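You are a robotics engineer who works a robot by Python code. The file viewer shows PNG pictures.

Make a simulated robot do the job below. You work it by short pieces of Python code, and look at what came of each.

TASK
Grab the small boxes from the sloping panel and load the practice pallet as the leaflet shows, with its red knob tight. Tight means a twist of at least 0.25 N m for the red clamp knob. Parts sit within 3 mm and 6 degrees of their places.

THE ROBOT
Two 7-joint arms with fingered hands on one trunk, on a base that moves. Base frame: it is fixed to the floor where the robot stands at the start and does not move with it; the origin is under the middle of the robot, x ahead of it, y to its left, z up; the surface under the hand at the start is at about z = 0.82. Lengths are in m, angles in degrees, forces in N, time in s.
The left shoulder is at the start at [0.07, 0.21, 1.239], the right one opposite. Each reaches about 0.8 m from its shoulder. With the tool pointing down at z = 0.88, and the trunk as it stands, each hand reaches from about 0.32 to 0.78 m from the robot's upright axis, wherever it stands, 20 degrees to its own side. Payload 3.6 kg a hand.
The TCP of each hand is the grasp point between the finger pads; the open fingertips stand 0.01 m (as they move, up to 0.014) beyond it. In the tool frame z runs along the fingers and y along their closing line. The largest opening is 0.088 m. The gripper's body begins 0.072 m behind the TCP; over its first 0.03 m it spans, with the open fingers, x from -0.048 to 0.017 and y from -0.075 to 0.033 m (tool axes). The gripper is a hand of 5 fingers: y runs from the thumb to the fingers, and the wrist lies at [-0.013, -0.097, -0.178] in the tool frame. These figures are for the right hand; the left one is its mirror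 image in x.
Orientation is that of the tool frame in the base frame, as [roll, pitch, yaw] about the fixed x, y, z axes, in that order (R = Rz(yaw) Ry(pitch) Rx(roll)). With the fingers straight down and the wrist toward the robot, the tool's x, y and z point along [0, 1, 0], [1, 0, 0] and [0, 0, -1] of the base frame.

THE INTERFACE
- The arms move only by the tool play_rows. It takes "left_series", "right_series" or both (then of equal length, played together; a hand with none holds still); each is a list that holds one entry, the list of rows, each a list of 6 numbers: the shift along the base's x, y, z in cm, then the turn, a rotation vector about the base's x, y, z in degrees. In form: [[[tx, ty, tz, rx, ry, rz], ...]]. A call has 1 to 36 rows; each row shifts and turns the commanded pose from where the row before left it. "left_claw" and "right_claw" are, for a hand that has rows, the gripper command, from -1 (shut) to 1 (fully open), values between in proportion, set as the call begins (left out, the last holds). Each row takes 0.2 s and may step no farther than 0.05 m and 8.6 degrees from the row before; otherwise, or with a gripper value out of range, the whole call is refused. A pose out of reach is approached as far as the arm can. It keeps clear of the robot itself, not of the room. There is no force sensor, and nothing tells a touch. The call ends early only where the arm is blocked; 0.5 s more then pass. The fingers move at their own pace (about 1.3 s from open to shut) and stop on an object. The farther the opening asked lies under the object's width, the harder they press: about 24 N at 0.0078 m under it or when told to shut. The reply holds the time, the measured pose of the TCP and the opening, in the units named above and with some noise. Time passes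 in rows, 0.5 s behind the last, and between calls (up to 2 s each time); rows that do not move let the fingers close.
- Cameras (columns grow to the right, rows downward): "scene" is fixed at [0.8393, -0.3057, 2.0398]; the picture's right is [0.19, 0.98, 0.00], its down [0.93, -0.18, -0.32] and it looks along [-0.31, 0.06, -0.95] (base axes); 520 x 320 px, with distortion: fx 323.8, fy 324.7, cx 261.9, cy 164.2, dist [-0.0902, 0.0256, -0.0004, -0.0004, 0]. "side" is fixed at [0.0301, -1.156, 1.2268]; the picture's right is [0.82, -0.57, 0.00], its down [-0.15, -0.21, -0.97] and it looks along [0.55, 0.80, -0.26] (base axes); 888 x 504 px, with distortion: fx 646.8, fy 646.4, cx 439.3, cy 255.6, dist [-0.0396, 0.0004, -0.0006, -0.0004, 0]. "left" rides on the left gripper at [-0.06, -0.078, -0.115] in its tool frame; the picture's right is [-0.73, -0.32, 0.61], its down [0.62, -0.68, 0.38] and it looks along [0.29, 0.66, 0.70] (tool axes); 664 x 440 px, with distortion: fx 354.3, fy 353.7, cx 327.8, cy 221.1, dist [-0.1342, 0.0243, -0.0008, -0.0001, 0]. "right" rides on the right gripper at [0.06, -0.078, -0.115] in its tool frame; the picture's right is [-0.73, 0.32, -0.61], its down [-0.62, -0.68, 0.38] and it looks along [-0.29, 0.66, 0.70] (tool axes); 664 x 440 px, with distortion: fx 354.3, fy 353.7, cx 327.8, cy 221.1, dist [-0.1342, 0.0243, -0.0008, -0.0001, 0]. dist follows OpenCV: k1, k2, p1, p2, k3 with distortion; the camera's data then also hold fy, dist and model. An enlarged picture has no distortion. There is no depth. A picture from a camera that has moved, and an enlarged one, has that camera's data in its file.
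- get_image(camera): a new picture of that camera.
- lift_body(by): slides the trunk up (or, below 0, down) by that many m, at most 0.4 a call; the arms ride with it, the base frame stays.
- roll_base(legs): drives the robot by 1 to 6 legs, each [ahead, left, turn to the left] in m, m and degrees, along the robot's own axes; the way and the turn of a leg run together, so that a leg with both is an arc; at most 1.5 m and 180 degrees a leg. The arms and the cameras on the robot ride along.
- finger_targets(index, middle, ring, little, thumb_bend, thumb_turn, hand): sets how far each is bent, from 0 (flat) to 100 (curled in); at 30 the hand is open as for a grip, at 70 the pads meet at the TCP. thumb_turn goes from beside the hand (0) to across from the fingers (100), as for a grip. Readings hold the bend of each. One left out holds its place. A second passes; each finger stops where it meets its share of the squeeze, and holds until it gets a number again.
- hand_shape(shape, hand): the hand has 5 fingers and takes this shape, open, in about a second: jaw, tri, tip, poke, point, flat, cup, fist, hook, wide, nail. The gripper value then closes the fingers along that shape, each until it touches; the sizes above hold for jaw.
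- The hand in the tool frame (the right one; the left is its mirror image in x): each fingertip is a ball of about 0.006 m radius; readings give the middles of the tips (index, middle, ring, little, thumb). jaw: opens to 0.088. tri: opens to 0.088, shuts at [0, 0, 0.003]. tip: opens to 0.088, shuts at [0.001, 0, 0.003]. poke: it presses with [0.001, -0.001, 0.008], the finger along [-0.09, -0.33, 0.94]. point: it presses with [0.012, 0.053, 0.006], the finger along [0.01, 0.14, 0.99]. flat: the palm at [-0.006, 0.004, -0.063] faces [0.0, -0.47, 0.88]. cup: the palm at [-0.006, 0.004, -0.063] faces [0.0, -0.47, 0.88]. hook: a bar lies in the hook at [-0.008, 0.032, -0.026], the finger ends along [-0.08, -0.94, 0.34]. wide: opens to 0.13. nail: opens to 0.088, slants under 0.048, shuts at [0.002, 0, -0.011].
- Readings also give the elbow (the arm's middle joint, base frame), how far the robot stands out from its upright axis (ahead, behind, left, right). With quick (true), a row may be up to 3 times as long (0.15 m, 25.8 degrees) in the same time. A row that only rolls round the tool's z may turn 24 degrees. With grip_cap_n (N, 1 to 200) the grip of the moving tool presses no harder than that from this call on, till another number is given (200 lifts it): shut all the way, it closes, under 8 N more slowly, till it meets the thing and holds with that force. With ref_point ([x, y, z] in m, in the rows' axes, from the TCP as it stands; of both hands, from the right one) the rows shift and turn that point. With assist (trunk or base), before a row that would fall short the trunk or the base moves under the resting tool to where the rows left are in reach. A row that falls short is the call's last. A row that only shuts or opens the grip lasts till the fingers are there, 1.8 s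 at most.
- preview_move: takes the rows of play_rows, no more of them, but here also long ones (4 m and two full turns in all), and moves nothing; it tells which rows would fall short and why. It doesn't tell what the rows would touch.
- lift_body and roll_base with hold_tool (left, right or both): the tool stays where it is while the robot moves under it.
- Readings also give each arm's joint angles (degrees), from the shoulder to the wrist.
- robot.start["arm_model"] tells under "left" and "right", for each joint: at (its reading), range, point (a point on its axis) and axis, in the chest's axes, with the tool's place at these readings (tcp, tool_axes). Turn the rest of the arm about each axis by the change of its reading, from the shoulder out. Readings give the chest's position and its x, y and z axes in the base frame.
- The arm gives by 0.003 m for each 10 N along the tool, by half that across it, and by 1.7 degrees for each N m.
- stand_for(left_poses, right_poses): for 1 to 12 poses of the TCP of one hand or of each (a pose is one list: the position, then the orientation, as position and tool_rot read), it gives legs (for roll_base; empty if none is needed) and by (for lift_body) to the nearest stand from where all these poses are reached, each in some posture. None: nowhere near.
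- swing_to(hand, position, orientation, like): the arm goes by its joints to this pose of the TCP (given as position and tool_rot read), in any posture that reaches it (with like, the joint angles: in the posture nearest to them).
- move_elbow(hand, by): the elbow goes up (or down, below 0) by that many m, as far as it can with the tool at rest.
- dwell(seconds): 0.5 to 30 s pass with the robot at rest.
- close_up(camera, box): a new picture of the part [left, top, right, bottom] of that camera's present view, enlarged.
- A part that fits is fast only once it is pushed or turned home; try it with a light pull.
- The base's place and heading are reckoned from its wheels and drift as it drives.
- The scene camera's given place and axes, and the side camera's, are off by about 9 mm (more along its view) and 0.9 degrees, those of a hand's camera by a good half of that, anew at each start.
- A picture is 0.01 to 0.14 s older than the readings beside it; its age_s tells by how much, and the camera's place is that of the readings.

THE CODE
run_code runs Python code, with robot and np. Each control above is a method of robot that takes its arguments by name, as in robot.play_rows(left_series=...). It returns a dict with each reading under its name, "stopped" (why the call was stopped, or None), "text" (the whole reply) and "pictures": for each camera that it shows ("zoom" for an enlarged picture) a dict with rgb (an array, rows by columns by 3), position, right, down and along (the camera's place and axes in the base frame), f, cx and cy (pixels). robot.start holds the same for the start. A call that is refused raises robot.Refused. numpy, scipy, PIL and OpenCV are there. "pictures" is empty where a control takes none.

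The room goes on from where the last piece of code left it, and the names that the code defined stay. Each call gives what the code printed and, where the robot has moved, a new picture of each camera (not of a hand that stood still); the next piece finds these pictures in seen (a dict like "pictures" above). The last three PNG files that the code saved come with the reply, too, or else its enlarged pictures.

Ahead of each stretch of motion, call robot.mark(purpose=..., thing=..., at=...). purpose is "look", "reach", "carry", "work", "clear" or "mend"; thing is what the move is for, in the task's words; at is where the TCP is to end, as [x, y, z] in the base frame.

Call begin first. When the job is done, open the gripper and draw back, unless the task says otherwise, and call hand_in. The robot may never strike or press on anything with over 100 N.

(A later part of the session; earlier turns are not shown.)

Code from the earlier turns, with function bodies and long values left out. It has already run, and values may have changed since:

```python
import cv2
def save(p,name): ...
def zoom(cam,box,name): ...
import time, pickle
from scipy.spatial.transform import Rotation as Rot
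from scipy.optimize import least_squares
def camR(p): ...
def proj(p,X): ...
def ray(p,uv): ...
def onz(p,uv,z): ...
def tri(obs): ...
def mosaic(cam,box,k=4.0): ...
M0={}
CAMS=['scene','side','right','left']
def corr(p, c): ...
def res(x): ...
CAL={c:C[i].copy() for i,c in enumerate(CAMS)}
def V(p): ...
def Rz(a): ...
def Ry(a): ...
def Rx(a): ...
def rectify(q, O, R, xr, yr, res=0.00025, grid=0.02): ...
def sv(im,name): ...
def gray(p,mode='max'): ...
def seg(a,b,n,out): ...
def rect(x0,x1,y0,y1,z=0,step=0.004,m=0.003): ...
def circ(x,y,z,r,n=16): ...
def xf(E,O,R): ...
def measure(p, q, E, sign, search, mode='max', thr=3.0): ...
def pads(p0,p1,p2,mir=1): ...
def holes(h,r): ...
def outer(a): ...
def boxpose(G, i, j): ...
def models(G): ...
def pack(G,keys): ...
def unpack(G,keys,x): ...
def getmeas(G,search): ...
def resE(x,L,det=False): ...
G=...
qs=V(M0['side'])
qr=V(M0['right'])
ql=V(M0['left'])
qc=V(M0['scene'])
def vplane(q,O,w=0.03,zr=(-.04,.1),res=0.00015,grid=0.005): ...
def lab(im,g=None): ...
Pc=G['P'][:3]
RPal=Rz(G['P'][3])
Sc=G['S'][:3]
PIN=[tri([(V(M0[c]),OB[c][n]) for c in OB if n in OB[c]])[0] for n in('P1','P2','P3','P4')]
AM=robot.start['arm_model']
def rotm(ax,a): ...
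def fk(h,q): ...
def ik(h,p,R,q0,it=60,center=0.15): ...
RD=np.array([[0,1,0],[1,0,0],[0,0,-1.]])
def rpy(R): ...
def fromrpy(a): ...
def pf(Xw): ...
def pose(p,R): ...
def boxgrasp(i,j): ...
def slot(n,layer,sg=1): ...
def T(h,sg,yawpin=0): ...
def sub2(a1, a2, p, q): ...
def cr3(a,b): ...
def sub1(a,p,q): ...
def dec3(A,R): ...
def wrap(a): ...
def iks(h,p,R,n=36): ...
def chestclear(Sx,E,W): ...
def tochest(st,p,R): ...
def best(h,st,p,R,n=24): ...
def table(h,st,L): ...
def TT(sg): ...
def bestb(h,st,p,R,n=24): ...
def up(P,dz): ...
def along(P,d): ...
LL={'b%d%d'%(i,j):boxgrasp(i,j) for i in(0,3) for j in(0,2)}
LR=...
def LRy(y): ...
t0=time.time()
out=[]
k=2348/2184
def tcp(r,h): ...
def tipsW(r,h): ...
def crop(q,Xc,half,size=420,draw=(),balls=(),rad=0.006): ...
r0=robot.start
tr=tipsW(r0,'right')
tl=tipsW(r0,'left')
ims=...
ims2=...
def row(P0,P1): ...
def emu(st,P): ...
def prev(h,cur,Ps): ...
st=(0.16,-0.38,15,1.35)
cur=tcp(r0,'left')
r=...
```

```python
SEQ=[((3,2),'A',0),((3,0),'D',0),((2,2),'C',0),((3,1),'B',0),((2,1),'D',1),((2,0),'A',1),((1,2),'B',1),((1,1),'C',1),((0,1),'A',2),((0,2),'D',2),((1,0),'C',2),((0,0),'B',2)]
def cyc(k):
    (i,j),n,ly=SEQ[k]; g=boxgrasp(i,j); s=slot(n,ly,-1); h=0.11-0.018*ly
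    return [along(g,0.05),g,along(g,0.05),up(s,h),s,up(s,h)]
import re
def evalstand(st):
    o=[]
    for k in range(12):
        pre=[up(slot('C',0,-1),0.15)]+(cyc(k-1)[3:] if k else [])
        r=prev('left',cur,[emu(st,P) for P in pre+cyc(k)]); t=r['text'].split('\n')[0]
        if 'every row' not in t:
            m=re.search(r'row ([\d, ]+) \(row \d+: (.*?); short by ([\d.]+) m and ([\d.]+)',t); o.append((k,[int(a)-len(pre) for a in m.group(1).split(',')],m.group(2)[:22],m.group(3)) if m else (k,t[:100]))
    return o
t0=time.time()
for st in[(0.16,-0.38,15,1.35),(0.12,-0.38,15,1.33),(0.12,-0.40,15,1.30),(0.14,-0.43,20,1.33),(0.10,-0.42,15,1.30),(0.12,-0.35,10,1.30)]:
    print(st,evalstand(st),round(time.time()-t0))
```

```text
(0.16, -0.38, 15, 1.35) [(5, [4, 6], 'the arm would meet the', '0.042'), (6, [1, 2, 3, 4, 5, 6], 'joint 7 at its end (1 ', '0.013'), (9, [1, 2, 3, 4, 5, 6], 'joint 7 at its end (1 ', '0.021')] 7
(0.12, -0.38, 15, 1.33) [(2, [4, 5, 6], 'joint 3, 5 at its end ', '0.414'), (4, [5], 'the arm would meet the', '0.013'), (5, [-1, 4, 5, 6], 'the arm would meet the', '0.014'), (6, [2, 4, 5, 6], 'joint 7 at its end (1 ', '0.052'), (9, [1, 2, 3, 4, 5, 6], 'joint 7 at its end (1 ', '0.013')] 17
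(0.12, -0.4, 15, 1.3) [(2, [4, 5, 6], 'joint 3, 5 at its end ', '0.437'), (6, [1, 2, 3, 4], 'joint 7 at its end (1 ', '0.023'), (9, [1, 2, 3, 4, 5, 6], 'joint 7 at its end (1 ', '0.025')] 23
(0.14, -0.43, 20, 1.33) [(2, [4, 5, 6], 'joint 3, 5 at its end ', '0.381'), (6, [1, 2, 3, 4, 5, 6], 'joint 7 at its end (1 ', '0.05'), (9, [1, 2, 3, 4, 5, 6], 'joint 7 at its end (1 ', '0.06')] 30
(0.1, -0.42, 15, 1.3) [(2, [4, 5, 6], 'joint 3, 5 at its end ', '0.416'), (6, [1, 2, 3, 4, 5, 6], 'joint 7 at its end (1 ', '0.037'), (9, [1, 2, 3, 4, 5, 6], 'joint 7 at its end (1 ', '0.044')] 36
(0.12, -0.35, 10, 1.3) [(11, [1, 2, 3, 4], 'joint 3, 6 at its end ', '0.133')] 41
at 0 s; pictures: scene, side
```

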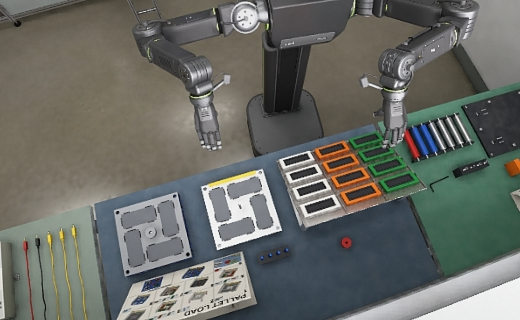

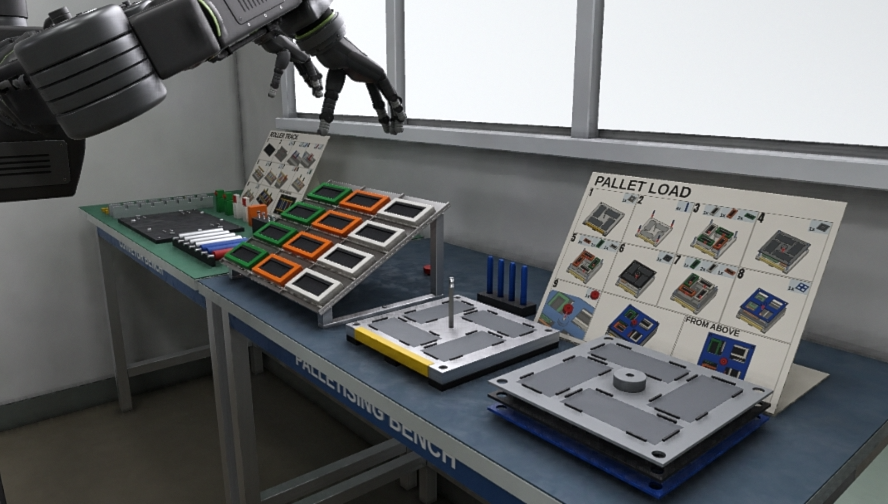

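```python
for st in[(0.12,-0.35,10,1.33),(0.14,-0.35,10,1.33),(0.12,-0.35,10,1.36),(0.14,-0.35,10,1.36)]:
    print(st,evalstand(st))
    print('  L',[int(bestb('left',st,*LL[k],n=36)[1]) for k in LL])
    for y in(10,25,45):
        L=LRy(y); print('  R',y,{k:np.round(bestb('right',st,*L[k],n=36)).astype(int).tolist() for k in L})
```

```text
(0.12, -0.35, 10, 1.33) [(5, [4, 5, 6], 'the arm would meet the', '0.08')]
  L [27, 44, 35, 68, 16, 25, 13, 12, 12, 11, 22, 43, 28, 40, 12, 25, 17, 23, 33, 6, 37, 17]
  R 10 {'pin1': [-1, -1], 'pFR': [19, 42], 'pNR': [12, 21], 'pNL': [-1, 23], 'sh': [26, 52], 'shp': [14, 19]}
  R 25 {'pin1': [-1, -1], 'pFR': [32, 48], 'pNR': [16, 24], 'pNL': [6, 33], 'sh': [24, 57], 'shp': [13, 27]}
  R 45 {'pin1': [-1, -1], 'pFR': [22, 51], 'pNR': [28, 30], 'pNL': [20, 39], 'sh': [53, 46], 'shp': [26, 36]}
(0.14, -0.35, 10, 1.33) [(2, [4], 'the arm would meet the', '0.03'), (5, [4, 5, 6], 'the arm would meet the', '0.08'), (8, [4, 6], 'the arm would meet the', '0.042'), (10, [4], 'the arm would meet the', '0.031'), (11, [1, 2, 3, 4], 'joint 3, 6 at its end ', '0.152')]
  L [25, 41, 34, 69, 14, 25, 11, 11, 9, 9, 25, 41, 30, 39, 16, 25, 17, 21, 37, 15, 37, 21]
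  R 10 {'pin1': [-1, -1], 'pFR': [15, 40], 'pNR': [12, 18], 'pNL': [-1, 20], 'sh': [24, 48], 'shp': [12, 16]}
  R 25 {'pin1': [-1, -1], 'pFR': [26, 47], 'pNR': [16, 21], 'pNL': [3, 30], 'sh': [24, 53], 'shp': [10, 25]}
  R 45 {'pin1': [-1, -1], 'pFR': [18, 52], 'pNR': [27, 27], 'pNL': [19, 36], 'sh': [54, 47], 'shp': [22, 32]}
(0.12, -0.35, 10, 1.36) [(4, [5], 'the arm is stretched', '0.022'), (5, [-1, 4, 6], 'the arm would meet the', '0.024')]
  L [34, 47, 40, 62, 22, 31, 13, 11, 12, 12, 19, 43, 26, 41, 7, 25, 17, 25, 28, -1, 38, 14]
  R 10 {'pin1': [-1, -1], 'pFR': [16, 44], 'pNR': [15, 26], 'pNL': [-1, 25], 'sh': [25, 57], 'shp': [10, 20]}
  R 25 {'pin1': [-1, -1], 'pFR': [30, 50], 'pNR': [21, 30], 'pNL': [4, 35], 'sh': [33, 63], 'shp': [9, 29]}
  R 45 {'pin1': [-1, -1], 'pFR': [26, 52], 'pNR': [32, 35], 'pNL': [20, 44], 'sh': [56, 46], 'shp': [23, 40]}
(0.14, -0.35, 10, 1.36) [(5, [4, 6], 'the arm would meet the', '0.043'), (8, [4, 6], 'the arm would meet the', '0.007'), (9, [2], 'joint 7 at its end (1 ', '0.036')]
  L [32, 44, 39, 67, 20, 30, 14, 11, 10, 10, 22, 42, 28, 39, 12, 25, 18, 22, 34, 8, 37, 19]
  R 10 {'pin1': [-1, -1], 'pFR': [12, 42], 'pNR': [14, 23], 'pNL': [-1, 22], 'sh': [21, 53], 'shp': [9, 18]}
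  R 25 {'pin1': [-1, -1], 'pFR': [25, 49], 'pNR': [21, 26], 'pNL': [0, 32], 'sh': [27, 58], 'shp': [6, 28]}
  R 45 {'pin1': [-1, -1], 'pFR': [23, 53], 'pNR': [30, 32], 'pNL': [18, 41], 'sh': [58, 47], 'shp': [19, 36]}
at 0 s; pictures: scene, side
```

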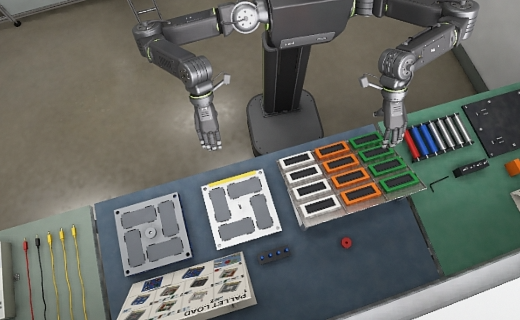

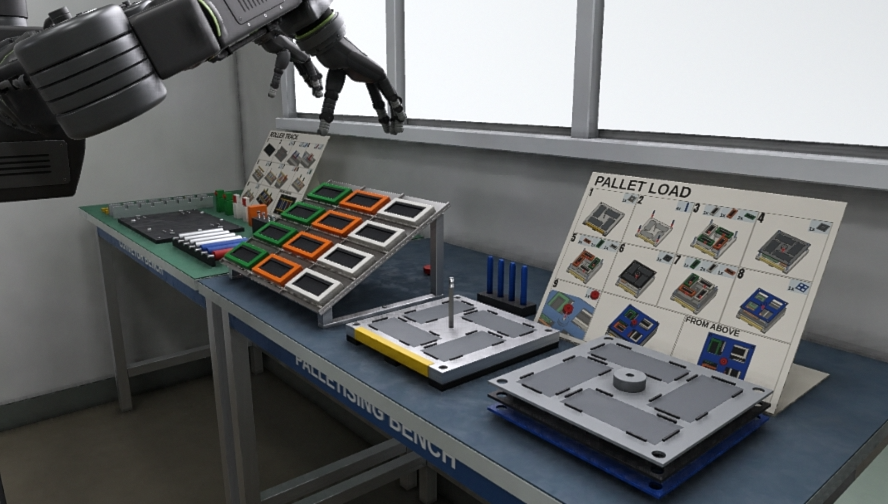

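```python
HOLE={n:Pc+RPal@[a*.1112,b*.1112,0] for n,(a,b) in dict(FR=(1,-1),NR=(-1,-1),NL=(-1,1),FL=(1,1)).items()}
curR=tcp(r0,'right')
def pincyc(k,hn,y):
    R=RPal@Rz(y)@RD; g=(PIN[k]-[0,0,.025],R); s=(HOLE[hn]+[0,0,0.048],R)
    return [up(g,0.05),g,up(g,0.045),up(s,0.035),s,up(s,0.06)]
for st in[(0.12,-0.08,10,1.32),(0.13,-0.12,10,1.32),(0.14,-0.16,10,1.32),(0.12,-0.15,10,1.28)]:
  for y in(25,35):
    Ps=pincyc(3,'FR',y)+pincyc(2,'NR',y)+pincyc(1,'NL',y)+pincyc(0,'FL',y)
    r=prev('right',curR,[emu(st,P) for P in Ps]); print(st,y,r['text'].split('\n')[0][:200],[np.round(bestb('right',st,*Ps[i])).astype(int).tolist() for i in(1,4,10,16,19,22)])
```

```text
(0.12, -0.08, 10, 1.32) 25 right hand would fall short: row 1, 2, 3, 4, 5, 6, 7, 8, 9, 14 (row 1: joint 7 at its end (1 is at the shoulder); short by 0.054 m and 3.0 degrees; another posture of the arm reaches the last pose; wi [[27, 47], [40, 48], [38, 23], [9, 14], [13, 51], [30, 49]]
(0.12, -0.08, 10, 1.32) 35 right hand would fall short: row 1, 2, 3, 4, 5, 6, 7, 8, 9, 10, 11, 12, 13, 14, 15, 16, 19, 20, 21, 22 (row 1: joint 7 at its end (1 is at the shoulder); short by 0.118 m and 10.0 degrees; another pos [[39, 39], [46, 40], [41, 26], [13, 16], [25, 49], [16, 52]]
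(0.13, -0.12, 10, 1.32) 25 right hand would fall short: row 2, 3, 4, 5, 6, 7 (row 2: joint 7 at its end (1 is at the shoulder); short by 0.041 m and 1.0 degrees; another posture of the arm reaches the last pose; with assist the [[19, 51], [25, 52], [25, 30], [1, 12], [19, 50], [25, 46]]
(0.13, -0.12, 10, 1.32) 35 right hand would fall short: row 1, 2, 3, 4, 5, 6, 7, 8, 9, 10, 11, 12, 13, 14, 15, 16, 17, 18, 19, 20, 21, 22, 23, 24 (row 1: joint 7 at its end (1 is at the shoulder); short by 0.09 m and 7.0 degree [[32, 48], [47, 46], [34, 23], [10, 14], [22, 50], [28, 51]]
(0.14, -0.16, 10, 1.32) 25 right hand would fall short: row 5, 6, 11, 16, 17, 18 (row 5: joint 7 at its end (1 is at the shoulder); short by 0.037 m and 1.0 degrees; another posture of the arm reaches the last pose; with assist [[13, 51], [18, 53], [17, 24], [-1, 12], [26, 48], [20, 43]]
(0.14, -0.16, 10, 1.32) 35 right hand would fall short: row 1, 2, 3, 4, 5, 6, 7, 8, 9, 14 (row 1: joint 7 at its end (1 is at the shoulder); short by 0.038 m and 3.0 degrees; another posture of the arm reaches the last pose; wi [[24, 50], [32, 50], [24, 27], [2, 13], [15, 50], [29, 48]]
(0.12, -0.15, 10, 1.28) 25 right hand would fall short: row 4, 5, 6, 7, 17, 18 (row 4: joint 7 at its end (1 is at the shoulder); short by 0.094 m and 0.0 degrees; another posture of the arm reaches the last pose; with assist t [[15, 48], [16, 50], [22, 22], [-1, 8], [23, 47], [29, 43]]
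(0.12, -0.15, 10, 1.28) 35 right hand would fall short: row 1, 2, 3, 4, 5, 6, 7, 8, 9, 10, 11, 12, 13, 14, 15, 19, 20 (row 1: joint 7 at its end (1 is at the shoulder); short by 0.068 m and 6.0 degrees; another posture of the a [[25, 47], [34, 46], [25, 25], [7, 9], [15, 48], [29, 47]]
at 0 s; pictures: scene, side
```

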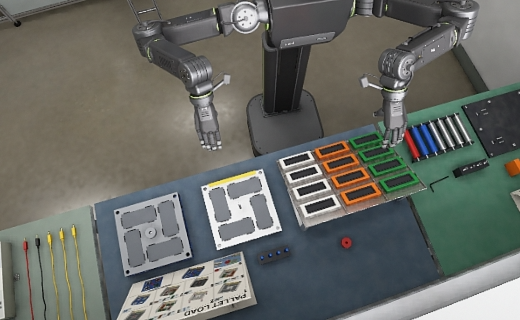

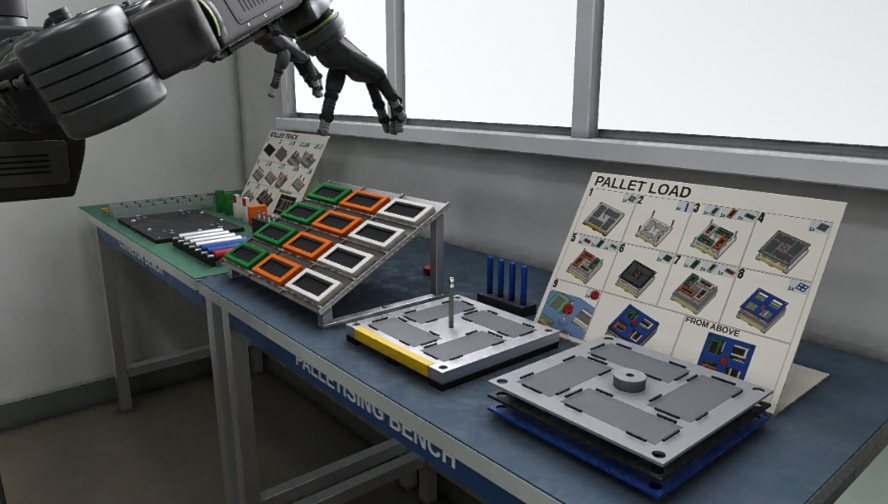

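```python
for st in[(0.10,-0.08,10,1.32),(0.10,-0.05,5,1.32),(0.11,-0.12,10,1.32),(0.11,-0.10,5,1.32)]:
  print(st)
  for y in(15,30,45):
    R=RPal@Rz(y)@RD
    print('  ',y,[int(bestb('right',st,p,R)[1]) for p in(PIN[3]-[0,0,.025],PIN[0]-[0,0,.025])],{n:int(bestb('right',st,HOLE[n]+[0,0,.06],R)[1]) for n in HOLE})
st1=(0.11,-0.10,5,1.32); R=RPal@Rz(30)@RD
def sols(h,st,p,R,sg=-1,n=72):
    so=[s for s in iks(h,*tochest(st,p,R),n=n) if chestclear(AM[h]['Pn'][1],s[2],s[3])>0.05 and s[1][5]*sg>0]
    return sorted(so,key=lambda s:-s[0])
for p in(PIN[3]-[0,0,.025],HOLE['FR']+[0,0,.05],HOLE['NR']+[0,0,.05],HOLE['NL']+[0,0,.05],np.array([0.72,-0.31,1.08])):
    s=sols('right',st1,p,R)[0]; print(np.round(s[0]),np.round(s[1]),s[2])
q0=np.array(r0['right_joint angles'])
for t in np.linspace(0,1,7): print(fk('right',q0+(s[1]-q0)*t)[0])
```

```text
(0.1, -0.08, 10, 1.32)
   15 [42, 49] {'FR': 53, 'NR': 35, 'NL': 13, 'FL': 43}
   30 [28, 41] {'FR': 41, 'NR': 27, 'NL': 15, 'FL': 50}
   45 [-1, 25] {'FR': 28, 'NR': 25, 'NL': 19, 'FL': 49}
(0.1, -0.05, 5, 1.32)
   15 [25, 40] {'FR': 47, 'NR': 33, 'NL': 16, 'FL': 45}
   30 [-1, 27] {'FR': 35, 'NR': 32, 'NL': 19, 'FL': 50}
   45 [-1, -1] {'FR': -1, 'NR': 37, 'NL': 23, 'FL': 47}
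(0.11, -0.12, 10, 1.32)
   15 [49, 47] {'FR': 52, 'NR': 28, 'NL': 12, 'FL': 40}
   30 [40, 46] {'FR': 46, 'NR': 32, 'NL': 13, 'FL': 48}
   45 [21, 35] {'FR': 35, 'NR': 25, 'NL': 16, 'FL': 50}
(0.11, -0.1, 5, 1.32)
   15 [39, 45] {'FR': 50, 'NR': 31, 'NL': 14, 'FL': 42}
   30 [25, 36] {'FR': 43, 'NR': 31, 'NL': 16, 'FL': 49}
   45 [-1, -1] {'FR': 31, 'NR': 41, 'NL': 19, 'FL': 49}
26.0 [ 54.  21. -44.  28.  74. -44. -45.] [ 0.3188 -0.2987 -0.153 ]
46.0 [ 56.  52. -80.  54. 114. -35. -50.] [ 0.2443 -0.435  -0.1115]
39.0 [ 46.  89. -94. 105.  98.  -8. -30.] [ 0.0919 -0.5152 -0.026 ]
18.0 [ -0.  55. -40. 126.  23. -51.  28.] [ 0.0891 -0.4505 -0.1899]
40.0 [  90.   58. -102.   91.   87.  -41.    5.] [ 0.2536 -0.4544 -0.0035]
[ 0.4284 -0.3649 -0.0588]
[ 0.4393 -0.239  -0.0356]
[ 0.4822 -0.1964  0.0434]
[ 0.5713 -0.2291  0.0663]
[ 0.6501 -0.2708 -0.0147]
[ 0.6551 -0.2805 -0.1461]
[ 0.5854 -0.2624 -0.2401]
at 0 s; pictures: none, as the robot has not moved
```

```python
def leg(cur,goal):
    d=Rz(-cur[2])[:2,:2]@(np.array(goal[:2])-cur[:2]); th=np.radians(goal[2]-cur[2])
    if abs(th)>1e-4: d=np.linalg.solve(np.array([[np.sin(th),np.cos(th)-1],[1-np.cos(th),np.sin(th)]])/th,d)
    return [float(d[0]),float(d[1]),float(goal[2]-cur[2])]
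def show(r,hs=('left','right')):
    print('t',r['time'],'stopped',r['stopped'],'base',r['robot x, y, heading'],'chest',r['chest position'])
    for h in hs: print(' ',h,r[h+'_position'],r[h+'_tool_rot'],'w',r[h+'_width'],'q',r[h+'_joint angles'])
st1=(0.11,-0.12,10,1.32); RPIN=RPal@Rz(25)@RD
hov=(np.array([0.76,-0.315,1.04]),RPIN)
robot.mark(purpose='reach',thing='blue corner pin',at=hov[0].tolist())
r=robot.lift_body(by=0.08); show(r)
s=sols('right',st1,*hov)[0]; print(s[1])
pe=(Rz(-10)@(hov[0]-[0.11,-0.12,0]),Rz(-10)@hov[1])
r=robot.swing_to(hand='right',position=pe[0].tolist(),orientation=rpy(pe[1]).tolist(),like=s[1].tolist()); show(r); print(pe[0],rpy(pe[1]))
print(r['text'][:300])
```

```text
t 1.5 stopped None base [0.0003, 0.001, 0.0] chest [0.0013, -0.0018, 1.318]
  left [0.5399, 0.102, 1.3008] [-179.9, -0.1, 90.0] w 0.0876 q [118.1, 36.8, -95.8, 103.8, 80.3, -81.0, 68.0]
  right [0.4342, -0.3668, 1.2582] [-179.8, -0.1, 90.0] w 0.0877 q [41.6, 88.7, -16.8, 123.5, -97.9, 80.5, -145.6]
[  85.784    57.5982 -102.9052   84.7041   82.0443  -36.9403   11.66  ]
t 5.1 stopped None base [0.0003, 0.001, 0.0] chest [0.0044, -0.0009, 1.3182]
  left [0.5401, 0.1024, 1.3013] [-179.9, -0.1, 90.0] w 0.0876 q [118.3, 36.9, -95.8, 104.0, 80.4, -81.1, 68.2]
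  right [0.607, -0.3059, 1.0388] [-179.9, 0.1, 110.3] w 0.0879 q [86.8, 57.7, -103.7, 85.3, 81.9, -37.1, 12.1]
[ 0.6063 -0.3049  1.04  ] [180.       0.     110.1704]
time: 5.1
left_position: [0.5401, 0.1024, 1.3013]
left_tool_rot: [-179.9, -0.1, 90.0]
left_width: 0.0876
left_shape: jaw
left_bend: [30.0, 30.0, 30.0, 30.0, 30.0, 97.0]
left_fingertips: [[-0.0047, 0.0487, 0.0022], [0.0091, 0.0498, 0.003], [0.0229, 0.0499, -0.0001], [0.036, 0.0482, -0.0157], [-0.001,
at 5 s; pictures: scene, right, left, side
```

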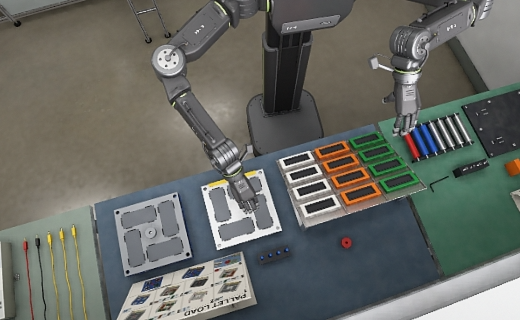

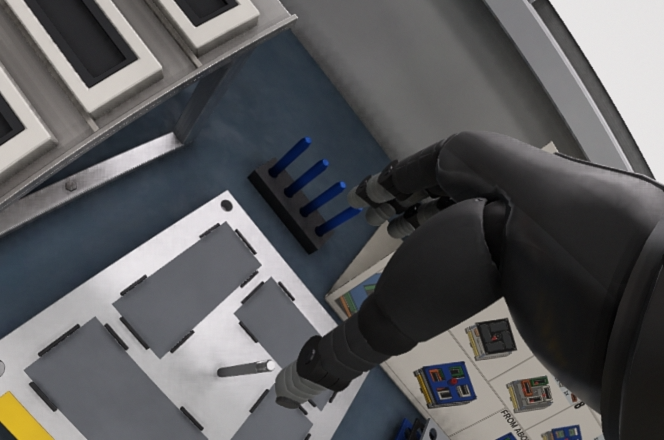

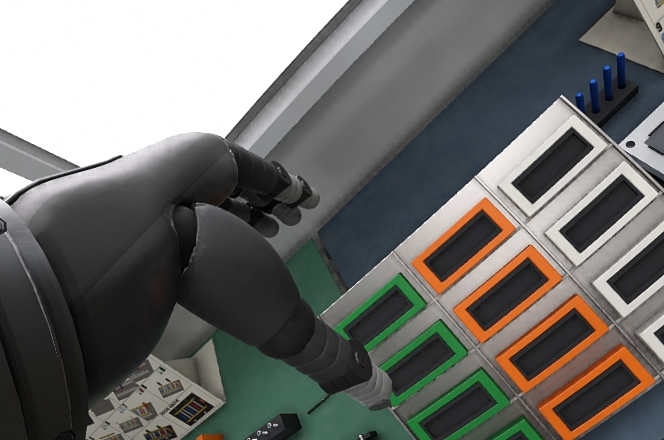

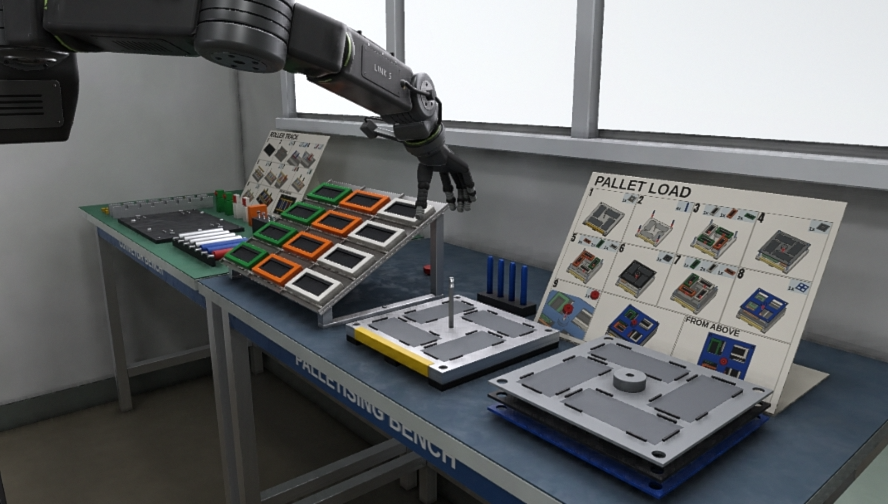

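```python
for c in('scene','side'): CAL[c]=G['c_'+c].copy()
FS={c:G['c_'+c][6] for c in CAMS}
onpanel={(i,j) for i in range(4) for j in range(3)}
BOXE=rect(-1,1,-1,1,step=0.2,m=0.15)*np.array([G['bd'][0],G['bd'][1],1]+[1]*6)
dm=G['dims']
STATE=dict(pads=True,sheet=True,holes=True)
def worldmodel():
    L=[]
    if STATE['pads']:
        L+=[(xf(pads(*dm[:3]),Pc,RPal),1,'max'),(xf(outer(dm[5]),Pc,RPal),-1,'max')]
    if STATE['holes']: L.append((xf(holes(dm[3],dm[4]),Pc,RPal),1,'max'))
    if STATE['sheet']: L+=[(xf(pads(*dm[:3],mir=-1),Sc,Rz(G['S'][3])),1,'max')]
    for ij in sorted(onpanel): L.append((xf(BOXE,*boxpose(G,*ij)),1,'max'))
    return L+STATE.get('extra',[])
def rob(e,s): return np.sign(e)*s*np.sqrt(np.log1p((e/s)**2))
def locate(p,q0,model=None,searches=(24,12,6,3),sig=(0.005,0.01),vis=None):
    model=model or worldmodel(); c=np.zeros(6)
    for s in searches:
        q=corr(q0,c); Es=[];ms=[];ns=[]
        for E,sg,mode in model:
            m,n,ok=measure(p,q,E,sg,s,mode,thr=5); Es.append(E[ok,:3]);ms.append(m[ok]);ns.append(n[ok])
        Es,ms,ns=map(np.vstack,(Es,ms,ns))
        f=lambda c:np.r_[rob(((proj(corr(q0,c),Es)-ms)*ns).sum(1),max(0.5,s/6)),c[:3]/sig[0],c[3:]/sig[1]]
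        so=least_squares(f,c,x_scale=0.001); c=so.x
    q=corr(q0,c); e=((proj(q,Es)-ms)*ns).sum(1); q['inl']=(int((np.abs(e)<0.7).sum()),len(e)); q['c']=c
    q['sd']=np.sqrt(np.diag(np.linalg.inv(so.jac.T@so.jac)))*0.5
    return q
def Tm(p,R): T=np.eye(4);T[:3,:3]=R;T[:3,3]=p;return T
def camT(q): return Tm(q['position'],camR(q).T)
def setT(p,T):
    q=dict(p); q['position']=T[:3,3].copy(); q['right'],q['down'],q['along']=T[:3,:3].T.copy(); return q
def orth(R): U,_,Vt=np.linalg.svd(R); return U@Vt
def vec(T): return np.r_[T[:3,3]*1000,Rot.from_matrix(T[:3,:3]).as_rotvec(degrees=True)]
inv=np.linalg.inv
HBOX={'right':[0,0,470,440],'left':[194,0,664,440]}
def overlay(q,model,name,scale=0.6):
    im=q['rgb'].copy()
    for E,_,_ in model:
        ok=((E[:,:3]-q['position'])@q['along'])>0.02
        for u in proj(q,E[ok,:3]): 
            if abs(u).max()<5000: cv2.circle(im,(int(u[0]*16),int(u[1]*16)),24,(255,0,255),-1,cv2.LINE_AA,4)
    sv(cv2.resize(im,None,fx=scale,fy=scale,interpolation=cv2.INTER_AREA),name)
DB=[]
for h in('right','left'): DB.append(dict(h=h,st=0,nom=camT(M0[h]),true=camT(V(M0[h])),q=r0[h+'_joint angles'],tcp=Tm(*tcp(r0,h))))
M1={}
for h in('right','left'):
    p=mosaic(h,HBOX[h],2.5); q=locate(p,V(p)); M1[h]=q; print(h,q['inl'],q['c'],q['sd'])
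    DB.append(dict(h=h,st=0,nom=camT(p),true=camT(q),q=r[h+'_joint angles'],tcp=Tm(*tcp(r,h))))
for d in DB: print(d['h'],vec(inv(d['nom'])@d['true']),vec(inv(d['tcp'])@d['nom']))
overlay(M1['right'],worldmodel(),'a.png')
```

```text
right (174, 196) [ 0.0027  0.0033 -0.0011  0.0018  0.0006 -0.0012] [0.0001 0.0002 0.0001 0.0005 0.0004 0.0003]
left (427, 435) [ 0.0002  0.0022 -0.0014 -0.0004  0.0001 -0.0013] [0.0002 0.0001 0.0001 0.0003 0.0004 0.0002]
right [-5.7612  1.1146 -1.1365 -0.0261  0.1512 -0.0249] [  57.5008  -79.4006 -114.8614  -39.4575   45.7671  135.9445]
left [ 2.2538 -4.3412 -1.8439 -0.1407 -0.1601 -0.5035] [ -59.302   -78.398  -113.367   -39.3407  -45.6229 -136.0861]
right [-3.1001  4.4432 -2.2247  0.0764  0.1863 -0.0959] [  59.3083  -77.7728 -114.7681  -39.3402   45.5528  136.1068]
left [ 2.5202 -2.1623 -3.2959 -0.1642 -0.1547 -0.579 ] [ -60.2008  -76.1992 -114.0724  -39.3888  -45.5747 -135.9901]
at 5 s; pictures: a.png
```

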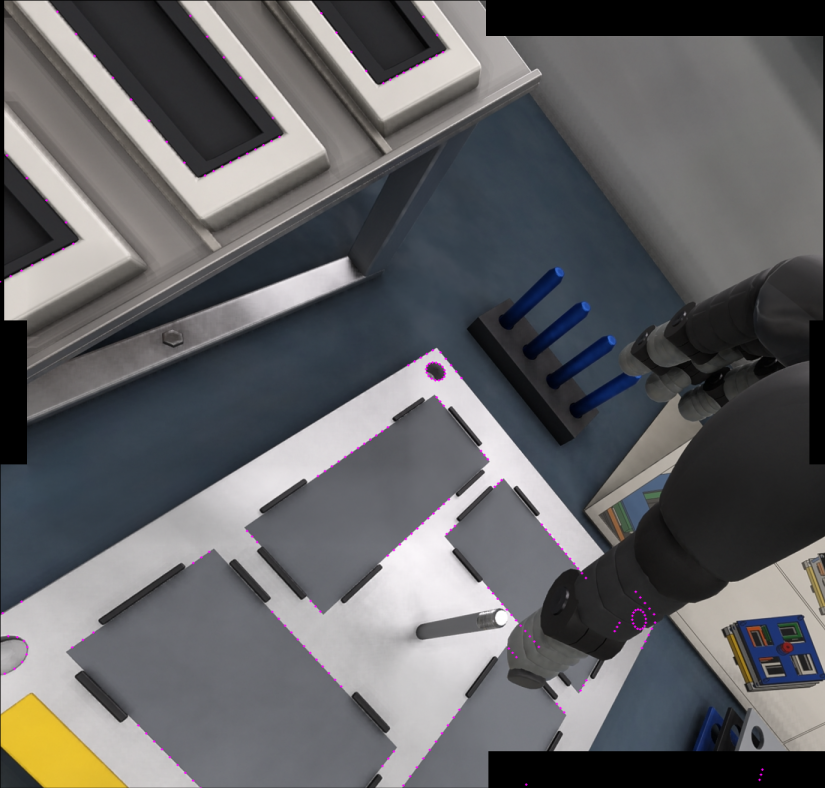

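```python
for d in DB: print(d['h'],vec(inv(d['tcp'])@d['true']))
r=robot.hand_shape(shape='tri',hand='right'); print(r['right_fingertips'],r['right_bend'],r['right_width'])
r=robot.roll_base(legs=[leg(np.array(r['robot x, y, heading']),st1)]); show(r)
```

```text
right [  61.3084  -82.7645 -111.7127  -39.6614   45.7883  135.9116]
left [ -64.18    -77.3799 -114.9457  -39.4735  -45.7935 -136.5883]
right [  59.4337  -83.2644 -112.7356  -39.5633   45.6681  135.9479]
left [ -64.3347  -77.7099 -115.6594  -39.5063  -45.7561 -136.5737]
[[0.0071, 0.0492, 0.0014], [-0.0067, 0.0497, 0.003], [-0.0216, -0.0068, -0.0423], [-0.0307, -0.0081, -0.0464], [0.0002, -0.05, 0.0007]] [31.0, 30.0, 92.0, 92.0, 30.0, 97.0] 0.0862
t 7.9 stopped None base [0.1097, -0.1186, 9.7] chest [0.1154, -0.1179, 1.3185]
  left [0.6283, 0.0729, 1.3001] [-179.7, -0.2, 99.5] w 0.0876 q [118.3, 36.9, -95.8, 103.9, 80.4, -81.1, 68.1]
  right [0.7614, -0.3183, 1.0377] [-179.7, -0.2, 120.0] w 0.0862 q [86.7, 57.6, -103.5, 85.1, 82.2, -37.1, 11.8]
at 8 s; pictures: scene, right, left, side
```

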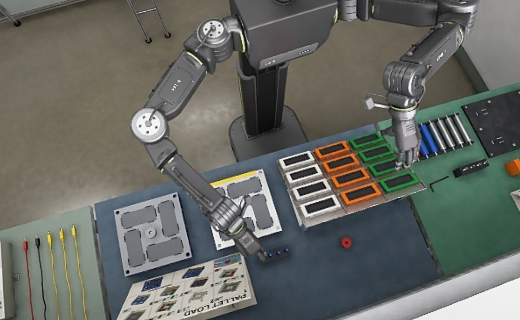

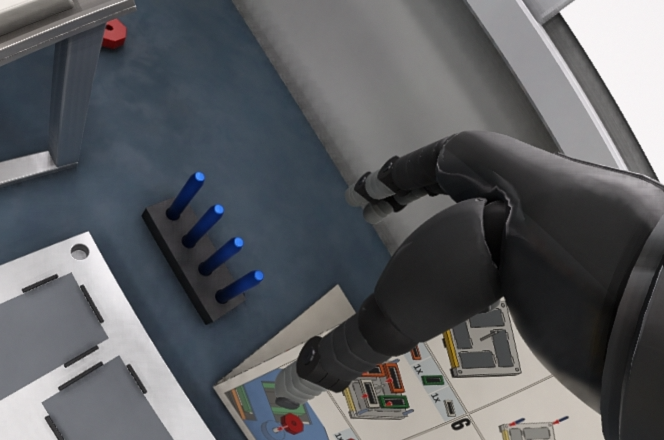

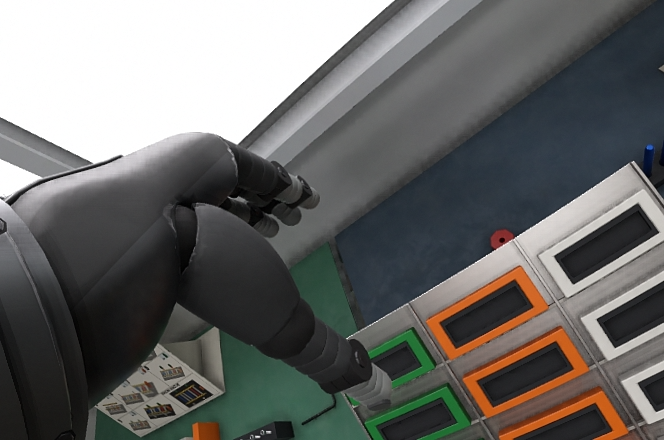

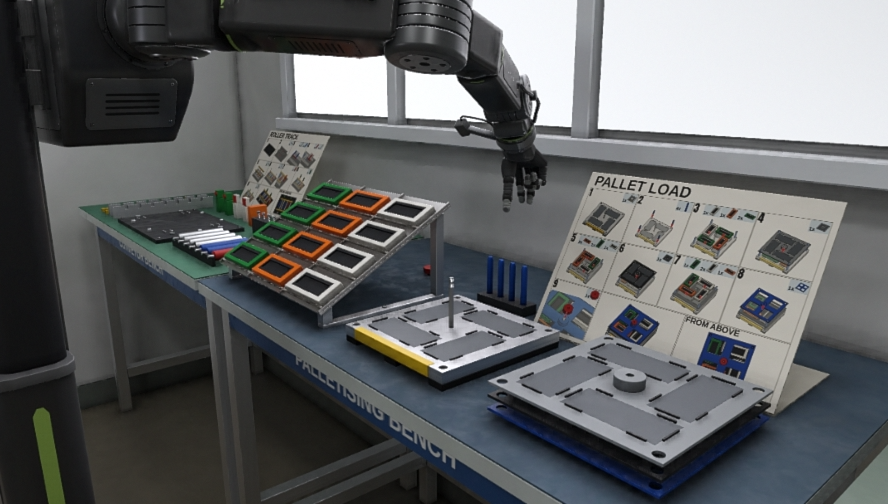

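```python
XH={'right':Tm(np.array([60.4,-83.0,-112.2])/1000,Rot.from_rotvec([-39.61,45.73,135.93],degrees=True).as_matrix()),
    'left':Tm(np.array([-64.25,-77.5,-115.3])/1000,Rot.from_rotvec([-39.49,-45.77,-136.58],degrees=True).as_matrix())}
def toolview(p,h,Xh=None):
    q=setT(p,XH[h] if Xh is None else Xh); q['f']=p['f']*(1+FS[h]); return q
TIPJ={'right':np.array([[0.005,0.0493,0.0021],[-0.0092,0.0499,0.0028],[-0.0232,0.0499,0.0003],[-0.036,0.0485,-0.0158],[0.0002,-0.05,0.0007]]),'left':np.array(r0['left_fingertips'])}
PZ={}
def tipzoom(h):
    if h=='right': return [robot.close_up(camera=h,box=b)['pictures']['zoom'] for b in([235,345,345,418],[325,165,435,238])]
    return [robot.close_up(camera=h,box=b)['pictures']['zoom'] for b in([320,345,430,418],[230,165,340,238])]
for h in XH: PZ[h]=tipzoom(h)
tipsNow={h:np.array(r[h+'_fingertips']) for h in XH}
def tipcheck():
    rows=[]
    for h in XH:
        t=tipsNow[h]; rows.append(np.hstack([crop(toolview(PZ[h][0],h),t[4],0.016,500,balls=t[[4]]),crop(toolview(PZ[h][1],h),t[1],0.024,500,balls=t[:3])]))
    sv(np.vstack(rows),'a.png')
tipcheck()
```

```text
at 8 s; pictures: a.png
```

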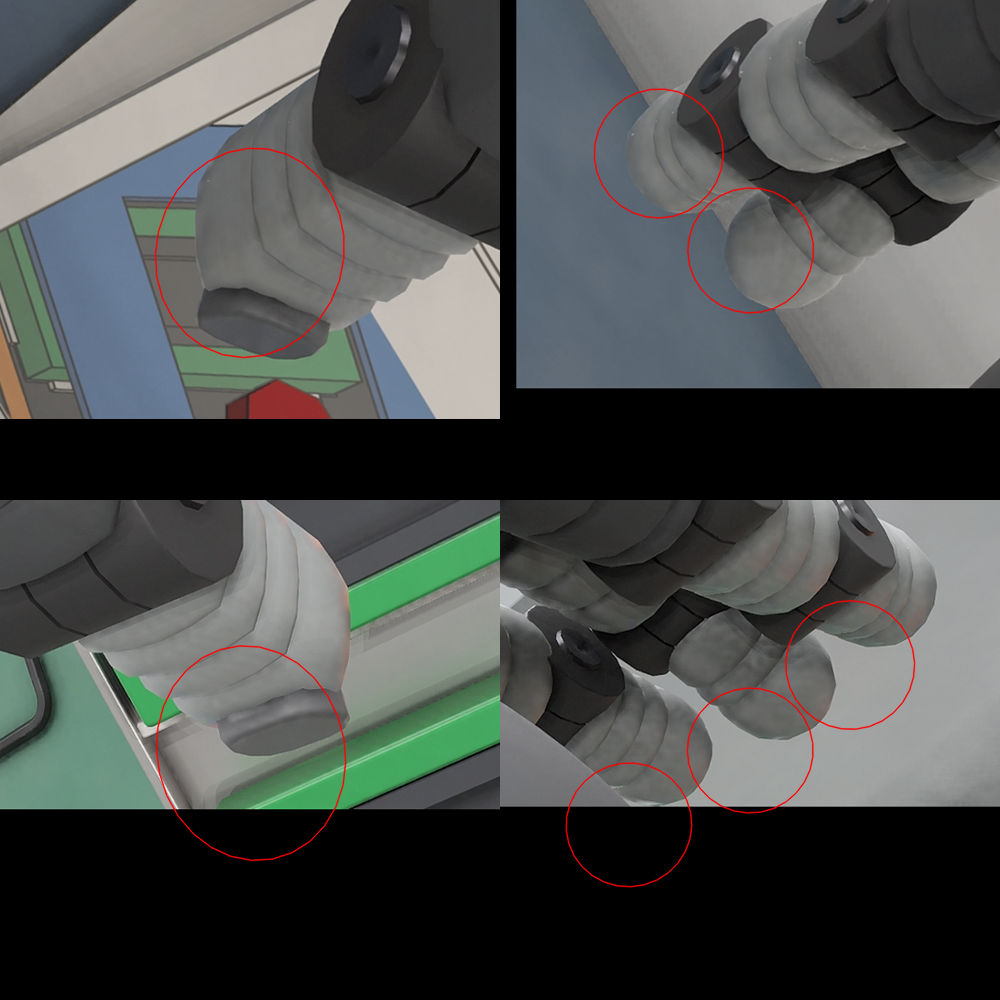

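```python
def uncrop(q,Xc,half,size,uv):
    c=proj(q,Xc)[0]; dist=(np.array(Xc)-q['position'])@q['along']; hp=half*q['f']/dist; s=size/(2*hp)
    return (np.array(uv,float)-size/2)/s+c
TO={'right':[(0,4,(288,253)),(1,0,(688-500,152)),(1,1,(785-500,248))],'left':[(0,4,(257,150)),(1,0,(873-500,82)),(1,1,(773-500,178)),(1,2,(650-500,241))]}
TOBS={h:[(z,i,uncrop(toolview(PZ[h][z],h),tipsNow[h][4 if z==0 else 1],0.016 if z==0 else 0.024,500,uv)) for z,i,uv in TO[h]] for h in XH}
for h in XH:
    def f(t):
        Xh=XH[h].copy(); Xh[:3,3]+=t
        return np.concatenate([proj(toolview(PZ[h][z],h,Xh),tipsNow[h][i])[0]-uv for z,i,uv in TOBS[h]])
    so=least_squares(f,np.zeros(3),x_scale=0.001); XH[h][:3,3]+=so.x; print(h,so.x,so.fun,vec(XH[h]))
# cross-check with start pictures
def tipsTrue(Tc,h,tips): T=Tc@inv(XH[h]); return tips@T[:3,:3].T+T[:3,3]
tr=tipsTrue(DB[0]['true'],'right',np.array(r0['right_fingertips'])); tl=tipsTrue(DB[1]['true'],'left',np.array(r0['left_fingertips']))
ims=[crop(qs,tr[4],0.02,400,balls=tr),crop(qs,tr[1],0.025,400,balls=tr),crop(qc,tr[1],0.035,400,balls=tr)]
ims2=[crop(qs,tl[4],0.02,400,balls=tl),crop(qs,tl[1],0.025,400,balls=tl),crop(qc,tl[1],0.035,400,balls=tl)]
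sv(np.vstack([np.hstack(ims),np.hstack(ims2)]),'a.png')
for d in DB: print(d['h'],vec(d['true']@inv(XH[d['h']]))[:3]-vec(d['tcp'])[:3])
```

```text
right [ 0.0016 -0.0004  0.0024] [ 3.5039  1.4513  0.4758 -1.7755 -5.5388 -0.2619] [  61.9896  -83.3882 -109.79    -39.61     45.73    135.93  ]
left [ 0.0056 -0.0042  0.0022] [17.4741 -8.8569 -8.3859  5.7247 -8.9847 -3.1572 -7.541  10.081 ] [ -58.6132  -81.6553 -113.0811  -39.49    -45.77   -136.58  ]
right [ 0.7259 -0.7403  2.0232]
left [ 4.3043 -5.6141  1.8451]
right [ 0.899  -2.3443  2.8518]
left [ 3.9421 -5.692   2.5713]
at 8 s; pictures: a.png
```

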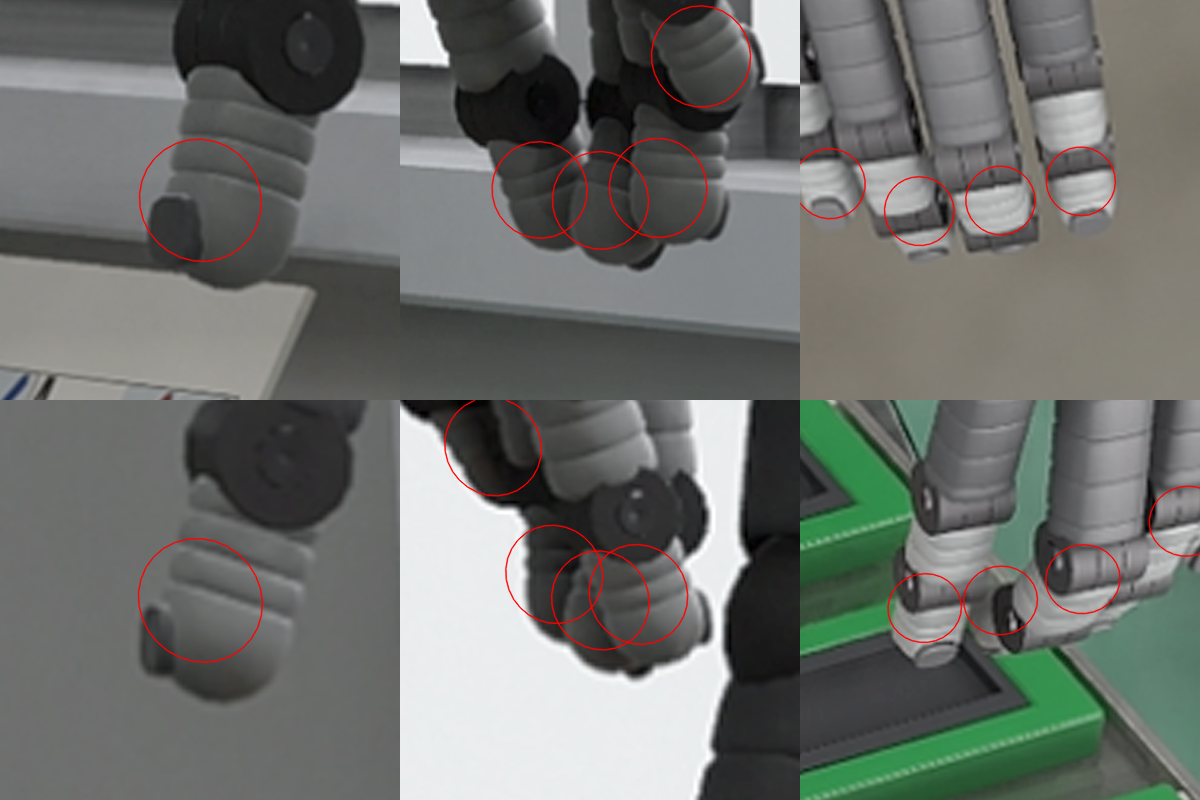

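```python
EO={'right':[(qs,4,tr[4],.02,(233,223)),(qs,0,tr[1],.025,(151,205)),(qs,2,tr[1],.025,(276,199)),(qc,0,tr[1],.035,(285,200))],
    'left':[(qs,4,tl[4],.02,(224,235)),(qs,0,tl[1],.025,(252,220)),(qc,0,tl[1],.035,(128,232))]}
EOBS={h:[(q,i,uncrop(q,Xc,hf,400,uv)) for q,i,Xc,hf,uv in EO[h]] for h in EO}
for k_,h in enumerate(('right','left')):
    def f(t):
        Xh=XH[h].copy(); Xh[:3,3]+=t
        a=[(proj(toolview(PZ[h][z],h,Xh),tipsNow[h][i])[0]-uv)*0.08*(0.3 if i==4 else 1) for z,i,uv in TOBS[h]]
        T=DB[k_]['true']@inv(Xh); tp=np.array(r0[h+'_fingertips'])@T[:3,:3].T+T[:3,3]
        return np.concatenate(a+[(proj(q,tp[i])[0]-uv)*0.45 for q,i,uv in EOBS[h]])
    so=least_squares(f,np.zeros(3),x_scale=0.001); XH[h][:3,3]+=so.x; print(h,so.x,np.round(so.fun,1),vec(XH[h]))
for d in DB: print(d['h'],vec(d['true']@inv(XH[d['h']]))[:3]-vec(d['tcp'])[:3])
# pins as cylinders
def cylE(q,A,B,rad,n=12):
    A=np.array(A);B=np.array(B); d=(B-A)/np.linalg.norm(B-A); v=(A+B)/2-q['position']; v-=d*(v@d); D=np.linalg.norm(v); v/=D; o=np.cross(d,v); E=[]
    s_=rad/D; c_=np.sqrt(1-s_*s_)
    for sg in(1,-1):
        w=sg*o*c_-v*s_; E.append(seg(A+w*rad,B+w*rad,n,w))
    return np.vstack(E)
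def fitcyl(views,top,axis=(0,0,-1.),span=(0.009,0.06),rad=0.00575,searches=(8,4,2),free_rad=False,sigtilt=0.05,mode='blue',sign=-1):
    top=np.array(top,float); axis=np.array(axis,float); e1=np.cross(axis,[0,1,0.]); e1/=np.linalg.norm(e1); e2=np.cross(axis,e1)
    def geo(x):
        t=top+e1*x[0]+e2*x[1]; a=axis+e1*x[2]+e2*x[3]; a/=np.linalg.norm(a); return t,a,rad+(x[4] if free_rad else 0)
    def EE(q,x,sp): t,a,r_=geo(x); return cylE(q,t+a*sp[0],t+a*sp[1],r_)
    x=np.zeros(5); sps=[q.get('span',span) for q in views]
    for s in searches:
        Ms=[measure(q,q,EE(q,x,sp),sign,int(np.ceil(s*q.get('sk',1))),mode,thr=2) for q,sp in zip(views,sps)]
        def parts(x): return [((proj(q,EE(q,x,sp)[ok,:3])-m[ok])*n[ok]).sum(1)*((top-q['position'])@q['along'])/q['f']*1000 for q,sp,(m,n,ok) in zip(views,sps,Ms)]
        x=least_squares(lambda x:np.r_[rob(np.concatenate(parts(x))/0.2,1.5),x[:2]/0.01,x[2:4]/sigtilt,x[4]/0.001],x,x_scale=0.001).x
    return geo(x)+([(len(e),round(float(np.median(np.abs(e))),2)) if len(e) else None for e in parts(x)],)
for i in range(4):
    vs=[qs,qr]+([M1['right']] if i<3 else [])+([ql] if i>0 else [])
    t,a,rr,info=fitcyl(vs,PIN[i],free_rad=True); print(t,a,rr,info); PIN[i]=t
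```

```text
right [ 0.0008 -0.0022 -0.0019] [ 0.3 -0.6 -0.  -0.2 -0.7 -0.2 -1.1 -0.6  1.1 -0.1  0.1  0.6 -0.8 -0.3] [  62.8091  -85.616  -111.6899  -39.61     45.73    135.93  ]
left [-0.001  -0.0028 -0.0031] [ 0.3 -1.1 -0.2  0.6 -0.  -0.3  0.3  0.6  0.2 -0.3  0.5 -0.   0.  -0.6] [ -59.5633  -84.4768 -116.1991  -39.49    -45.77   -136.58  ]
right [ 2.9521 -1.5576  0.1205]
left [ 7.1211 -4.6598 -1.2759]
right [ 3.269  -2.3443  0.9471]
left [ 6.758  -4.7356 -0.5499]
[ 0.7973 -0.2141  0.9156] [-0.0003  0.0003 -1.    ] 0.005574175606170485 [(24, 0.1), (24, 0.06), (24, 0.06)]
[ 0.7996 -0.2439  0.9154] [-0.0015 -0.0005 -1.    ] 0.005662062156152107 [(24, 0.17), (24, 0.08), (24, 0.09), (24, 0.06)]
[ 0.8023 -0.2735  0.9158] [-0.0017 -0.0002 -1.    ] 0.005636061392026856 [(24, 0.2), (23, 0.11), (23, 0.08), (24, 0.11)]
[ 0.8051 -0.3033  0.9155] [-0.005   0.0013 -1.    ] 0.005612257553686568 [(24, 0.2), (24, 0.1), (24, 0.11)]
at 8 s; pictures: none, as the robot has not moved
```

```python
from scipy.spatial.transform import Slerp
BH={'right':DB[2]['true']@inv(XH['right'])@inv(DB[2]['tcp']),'left':DB[3]['true']@inv(XH['left'])@inv(DB[3]['tcp'])}
LAST={'r':r}; CUR={}; STAND=1
def readT(h): return Tm(*tcp(LAST['r'],h))
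def upd(r):
    LAST['r']=r
    for h in BH: CUR[h]=BH[h]@readT(h)
upd(r)
pinsat={i:(PIN[i],0.06) for i in range(4)}
def camguess(p,h):
    q=setT(p,CUR[h]@XH[h]); q['f']=p['f']*(1+FS[h]); return q
def fullmodel(q):
    return worldmodel()+[(cylE(q,t-[0,0,.009],t-[0,0,l],0.00565),-1,'blue') for t,l in pinsat.values()]
def look(h,k=2.5,box=None,searches=(24,12,6,3),model=None,quiet=False):
    p=mosaic(h,box or HBOX[h],k); q0=camguess(p,h); q=locate(p,q0,model or fullmodel(q0),searches)
    T=camT(q)@inv(XH[h]); d=np.r_[(T[:3,3]-CUR[h][:3,3])*1000,Rot.from_matrix(T[:3,:3]@CUR[h][:3,:3].T).as_rotvec(degrees=True)]
    if not quiet: print('look',h,q['inl'],'shift',np.round(d,2),'sd',np.round(q['sd'][:3]*1000,2))
    CUR[h]=T; BH[h]=T@inv(readT(h)); DB.append(dict(h=h,st=STAND,nom=camT(p),true=camT(q),q=LAST['r'][h+'_joint angles'],tcp=readT(h)))
    return q
def PR(T): return T[:3,3].copy(),T[:3,:3].copy()
def lerp(A,B,t): return A[0]+(B[0]-A[0])*t,Rot.from_rotvec(Rot.from_matrix(B[1]@A[1].T).as_rotvec()*t).as_matrix()@A[1]
def path(P0,Ws,v=0.04,w=7.5,blend=0.03,v0=0.012,v1=0.008):
    Ps=[P0]+list(Ws); dense=[P0]
    dist=lambda A,B:max(np.linalg.norm(A[0]-B[0]),Rot.from_matrix(B[1]@A[1].T).magnitude()*180/np.pi*v/w,1e-9)
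    prevP=P0
    for i in range(1,len(Ps)):
        if i<len(Ps)-1:
            b=blend[i-1] if hasattr(blend,'__len__') else blend
            a_=lerp(Ps[i],Ps[i-1],min(0.5,b/dist(Ps[i],Ps[i-1]))); c_=lerp(Ps[i],Ps[i+1],min(0.5,b/dist(Ps[i],Ps[i+1])))
            dense+=[lerp(prevP,a_,t) for t in np.linspace(0,1,9)[1:]]
            dense+=[lerp(lerp(a_,Ps[i],t),lerp(Ps[i],c_,t),t) for t in np.linspace(0,1,9)[1:]]; prevP=c_
        else: dense+=[lerp(prevP,Ps[i],t) for t in np.linspace(0,1,9)[1:]]
    s=np.r_[0,np.cumsum([dist(dense[i],dense[i+1]) for i in range(len(dense)-1)])]; Lt=s[-1]
    n=1
    while True:
        st_=np.minimum(np.minimum(min(v0,v)*(1+np.arange(n)),min(v1,v)*(1+np.arange(n)[::-1])),v)
        if st_.sum()>=Lt-1e-9: break
        n+=1
    ss=np.cumsum(st_)*Lt/st_.sum(); out=[]
    for x in ss:
        i=min(np.searchsorted(s,x,side='right')-1,len(s)-2); out.append(lerp(dense[i],dense[i+1],min(1,(x-s[i])/(s[i+1]-s[i]))))
    return out
def rowsfor(h,Pl):
    Rb=BH[h][:3,:3]; yaw=np.degrees(np.arctan2(Rb[1,0],Rb[0,0])); Rb=Rz(yaw); c=PR(CUR[h]); rows=[]
    for P in Pl:
        x=np.array(row(c,P)); rows.append(list(map(float,np.r_[Rb.T@x[:3],Rb.T@x[3:]]))); c=P
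    return rows
def check(h,Ws):
    t=robot.preview_move(**{h+'_series':[rowsfor(h,Ws)]})['text'].split('\n')[0]; return t
def go(h,Ws,claw=None,cap=None,hold=0,pre=True,verbose=True,**kw):
    Pl=path(PR(CUR[h]),Ws,**kw); rows=rowsfor(h,Pl)+[[0.]*6]*hold
    assert len(rows)<=36,len(rows)
    if pre:
        t=robot.preview_move(**{h+'_series':[rows]})['text'].split('\n')[0]
        if 'every row' not in t: raise RuntimeError(t)
    a={h+'_series':[rows]}
    if claw is not None: a[h+'_claw']=float(claw)
    if cap is not None: a['grip_cap_n']=cap
    r=robot.play_rows(**a); upd(r)
    e=CUR[h][:3,3]-Ws[-1][0]; er=Rot.from_matrix(CUR[h][:3,:3]@Ws[-1][1].T).as_rotvec(degrees=True)
    if verbose: print('go',h,len(rows),'rows t',r['time'],'stop',r['stopped'],'err mm',np.round(e*1000,1),np.round(er,1),'w',r[h+'_width'],'q',np.round(r[h+'_joint angles']).astype(int).tolist())
    if r['stopped']: raise RuntimeError(r['text'][:600])
    return r
def grip(h,claw,cap=None,n=1):
    a={h+'_series':[[[0.]*6]*n],h+'_claw':float(claw)}
    if cap is not None: a['grip_cap_n']=cap
    r=robot.play_rows(**a); upd(r); print('grip',h,'t',r['time'],'w',r[h+'_width'],'tips',np.round(np.array(r[h+'_fingertips'])*1000,1).tolist()); return r
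def cw(width): return width/0.044-1
def mark(p,t,at): robot.mark(purpose=p,thing=t,at=[float(a) for a in at])
q=look('right',searches=(40,24,12,6,3)); overlay(q,fullmodel(q),'a.png',0.5)
print(vec(BH['right']))
```

```text
look right (133, 150) shift [ 0.08 -2.73 -0.43  0.03  0.01 -0.06] sd [0.42 0.56 0.35]
[ 2.2644 -3.8603  1.4249  0.0231  0.0723 -0.0547]
at 8 s; pictures: a.png
```

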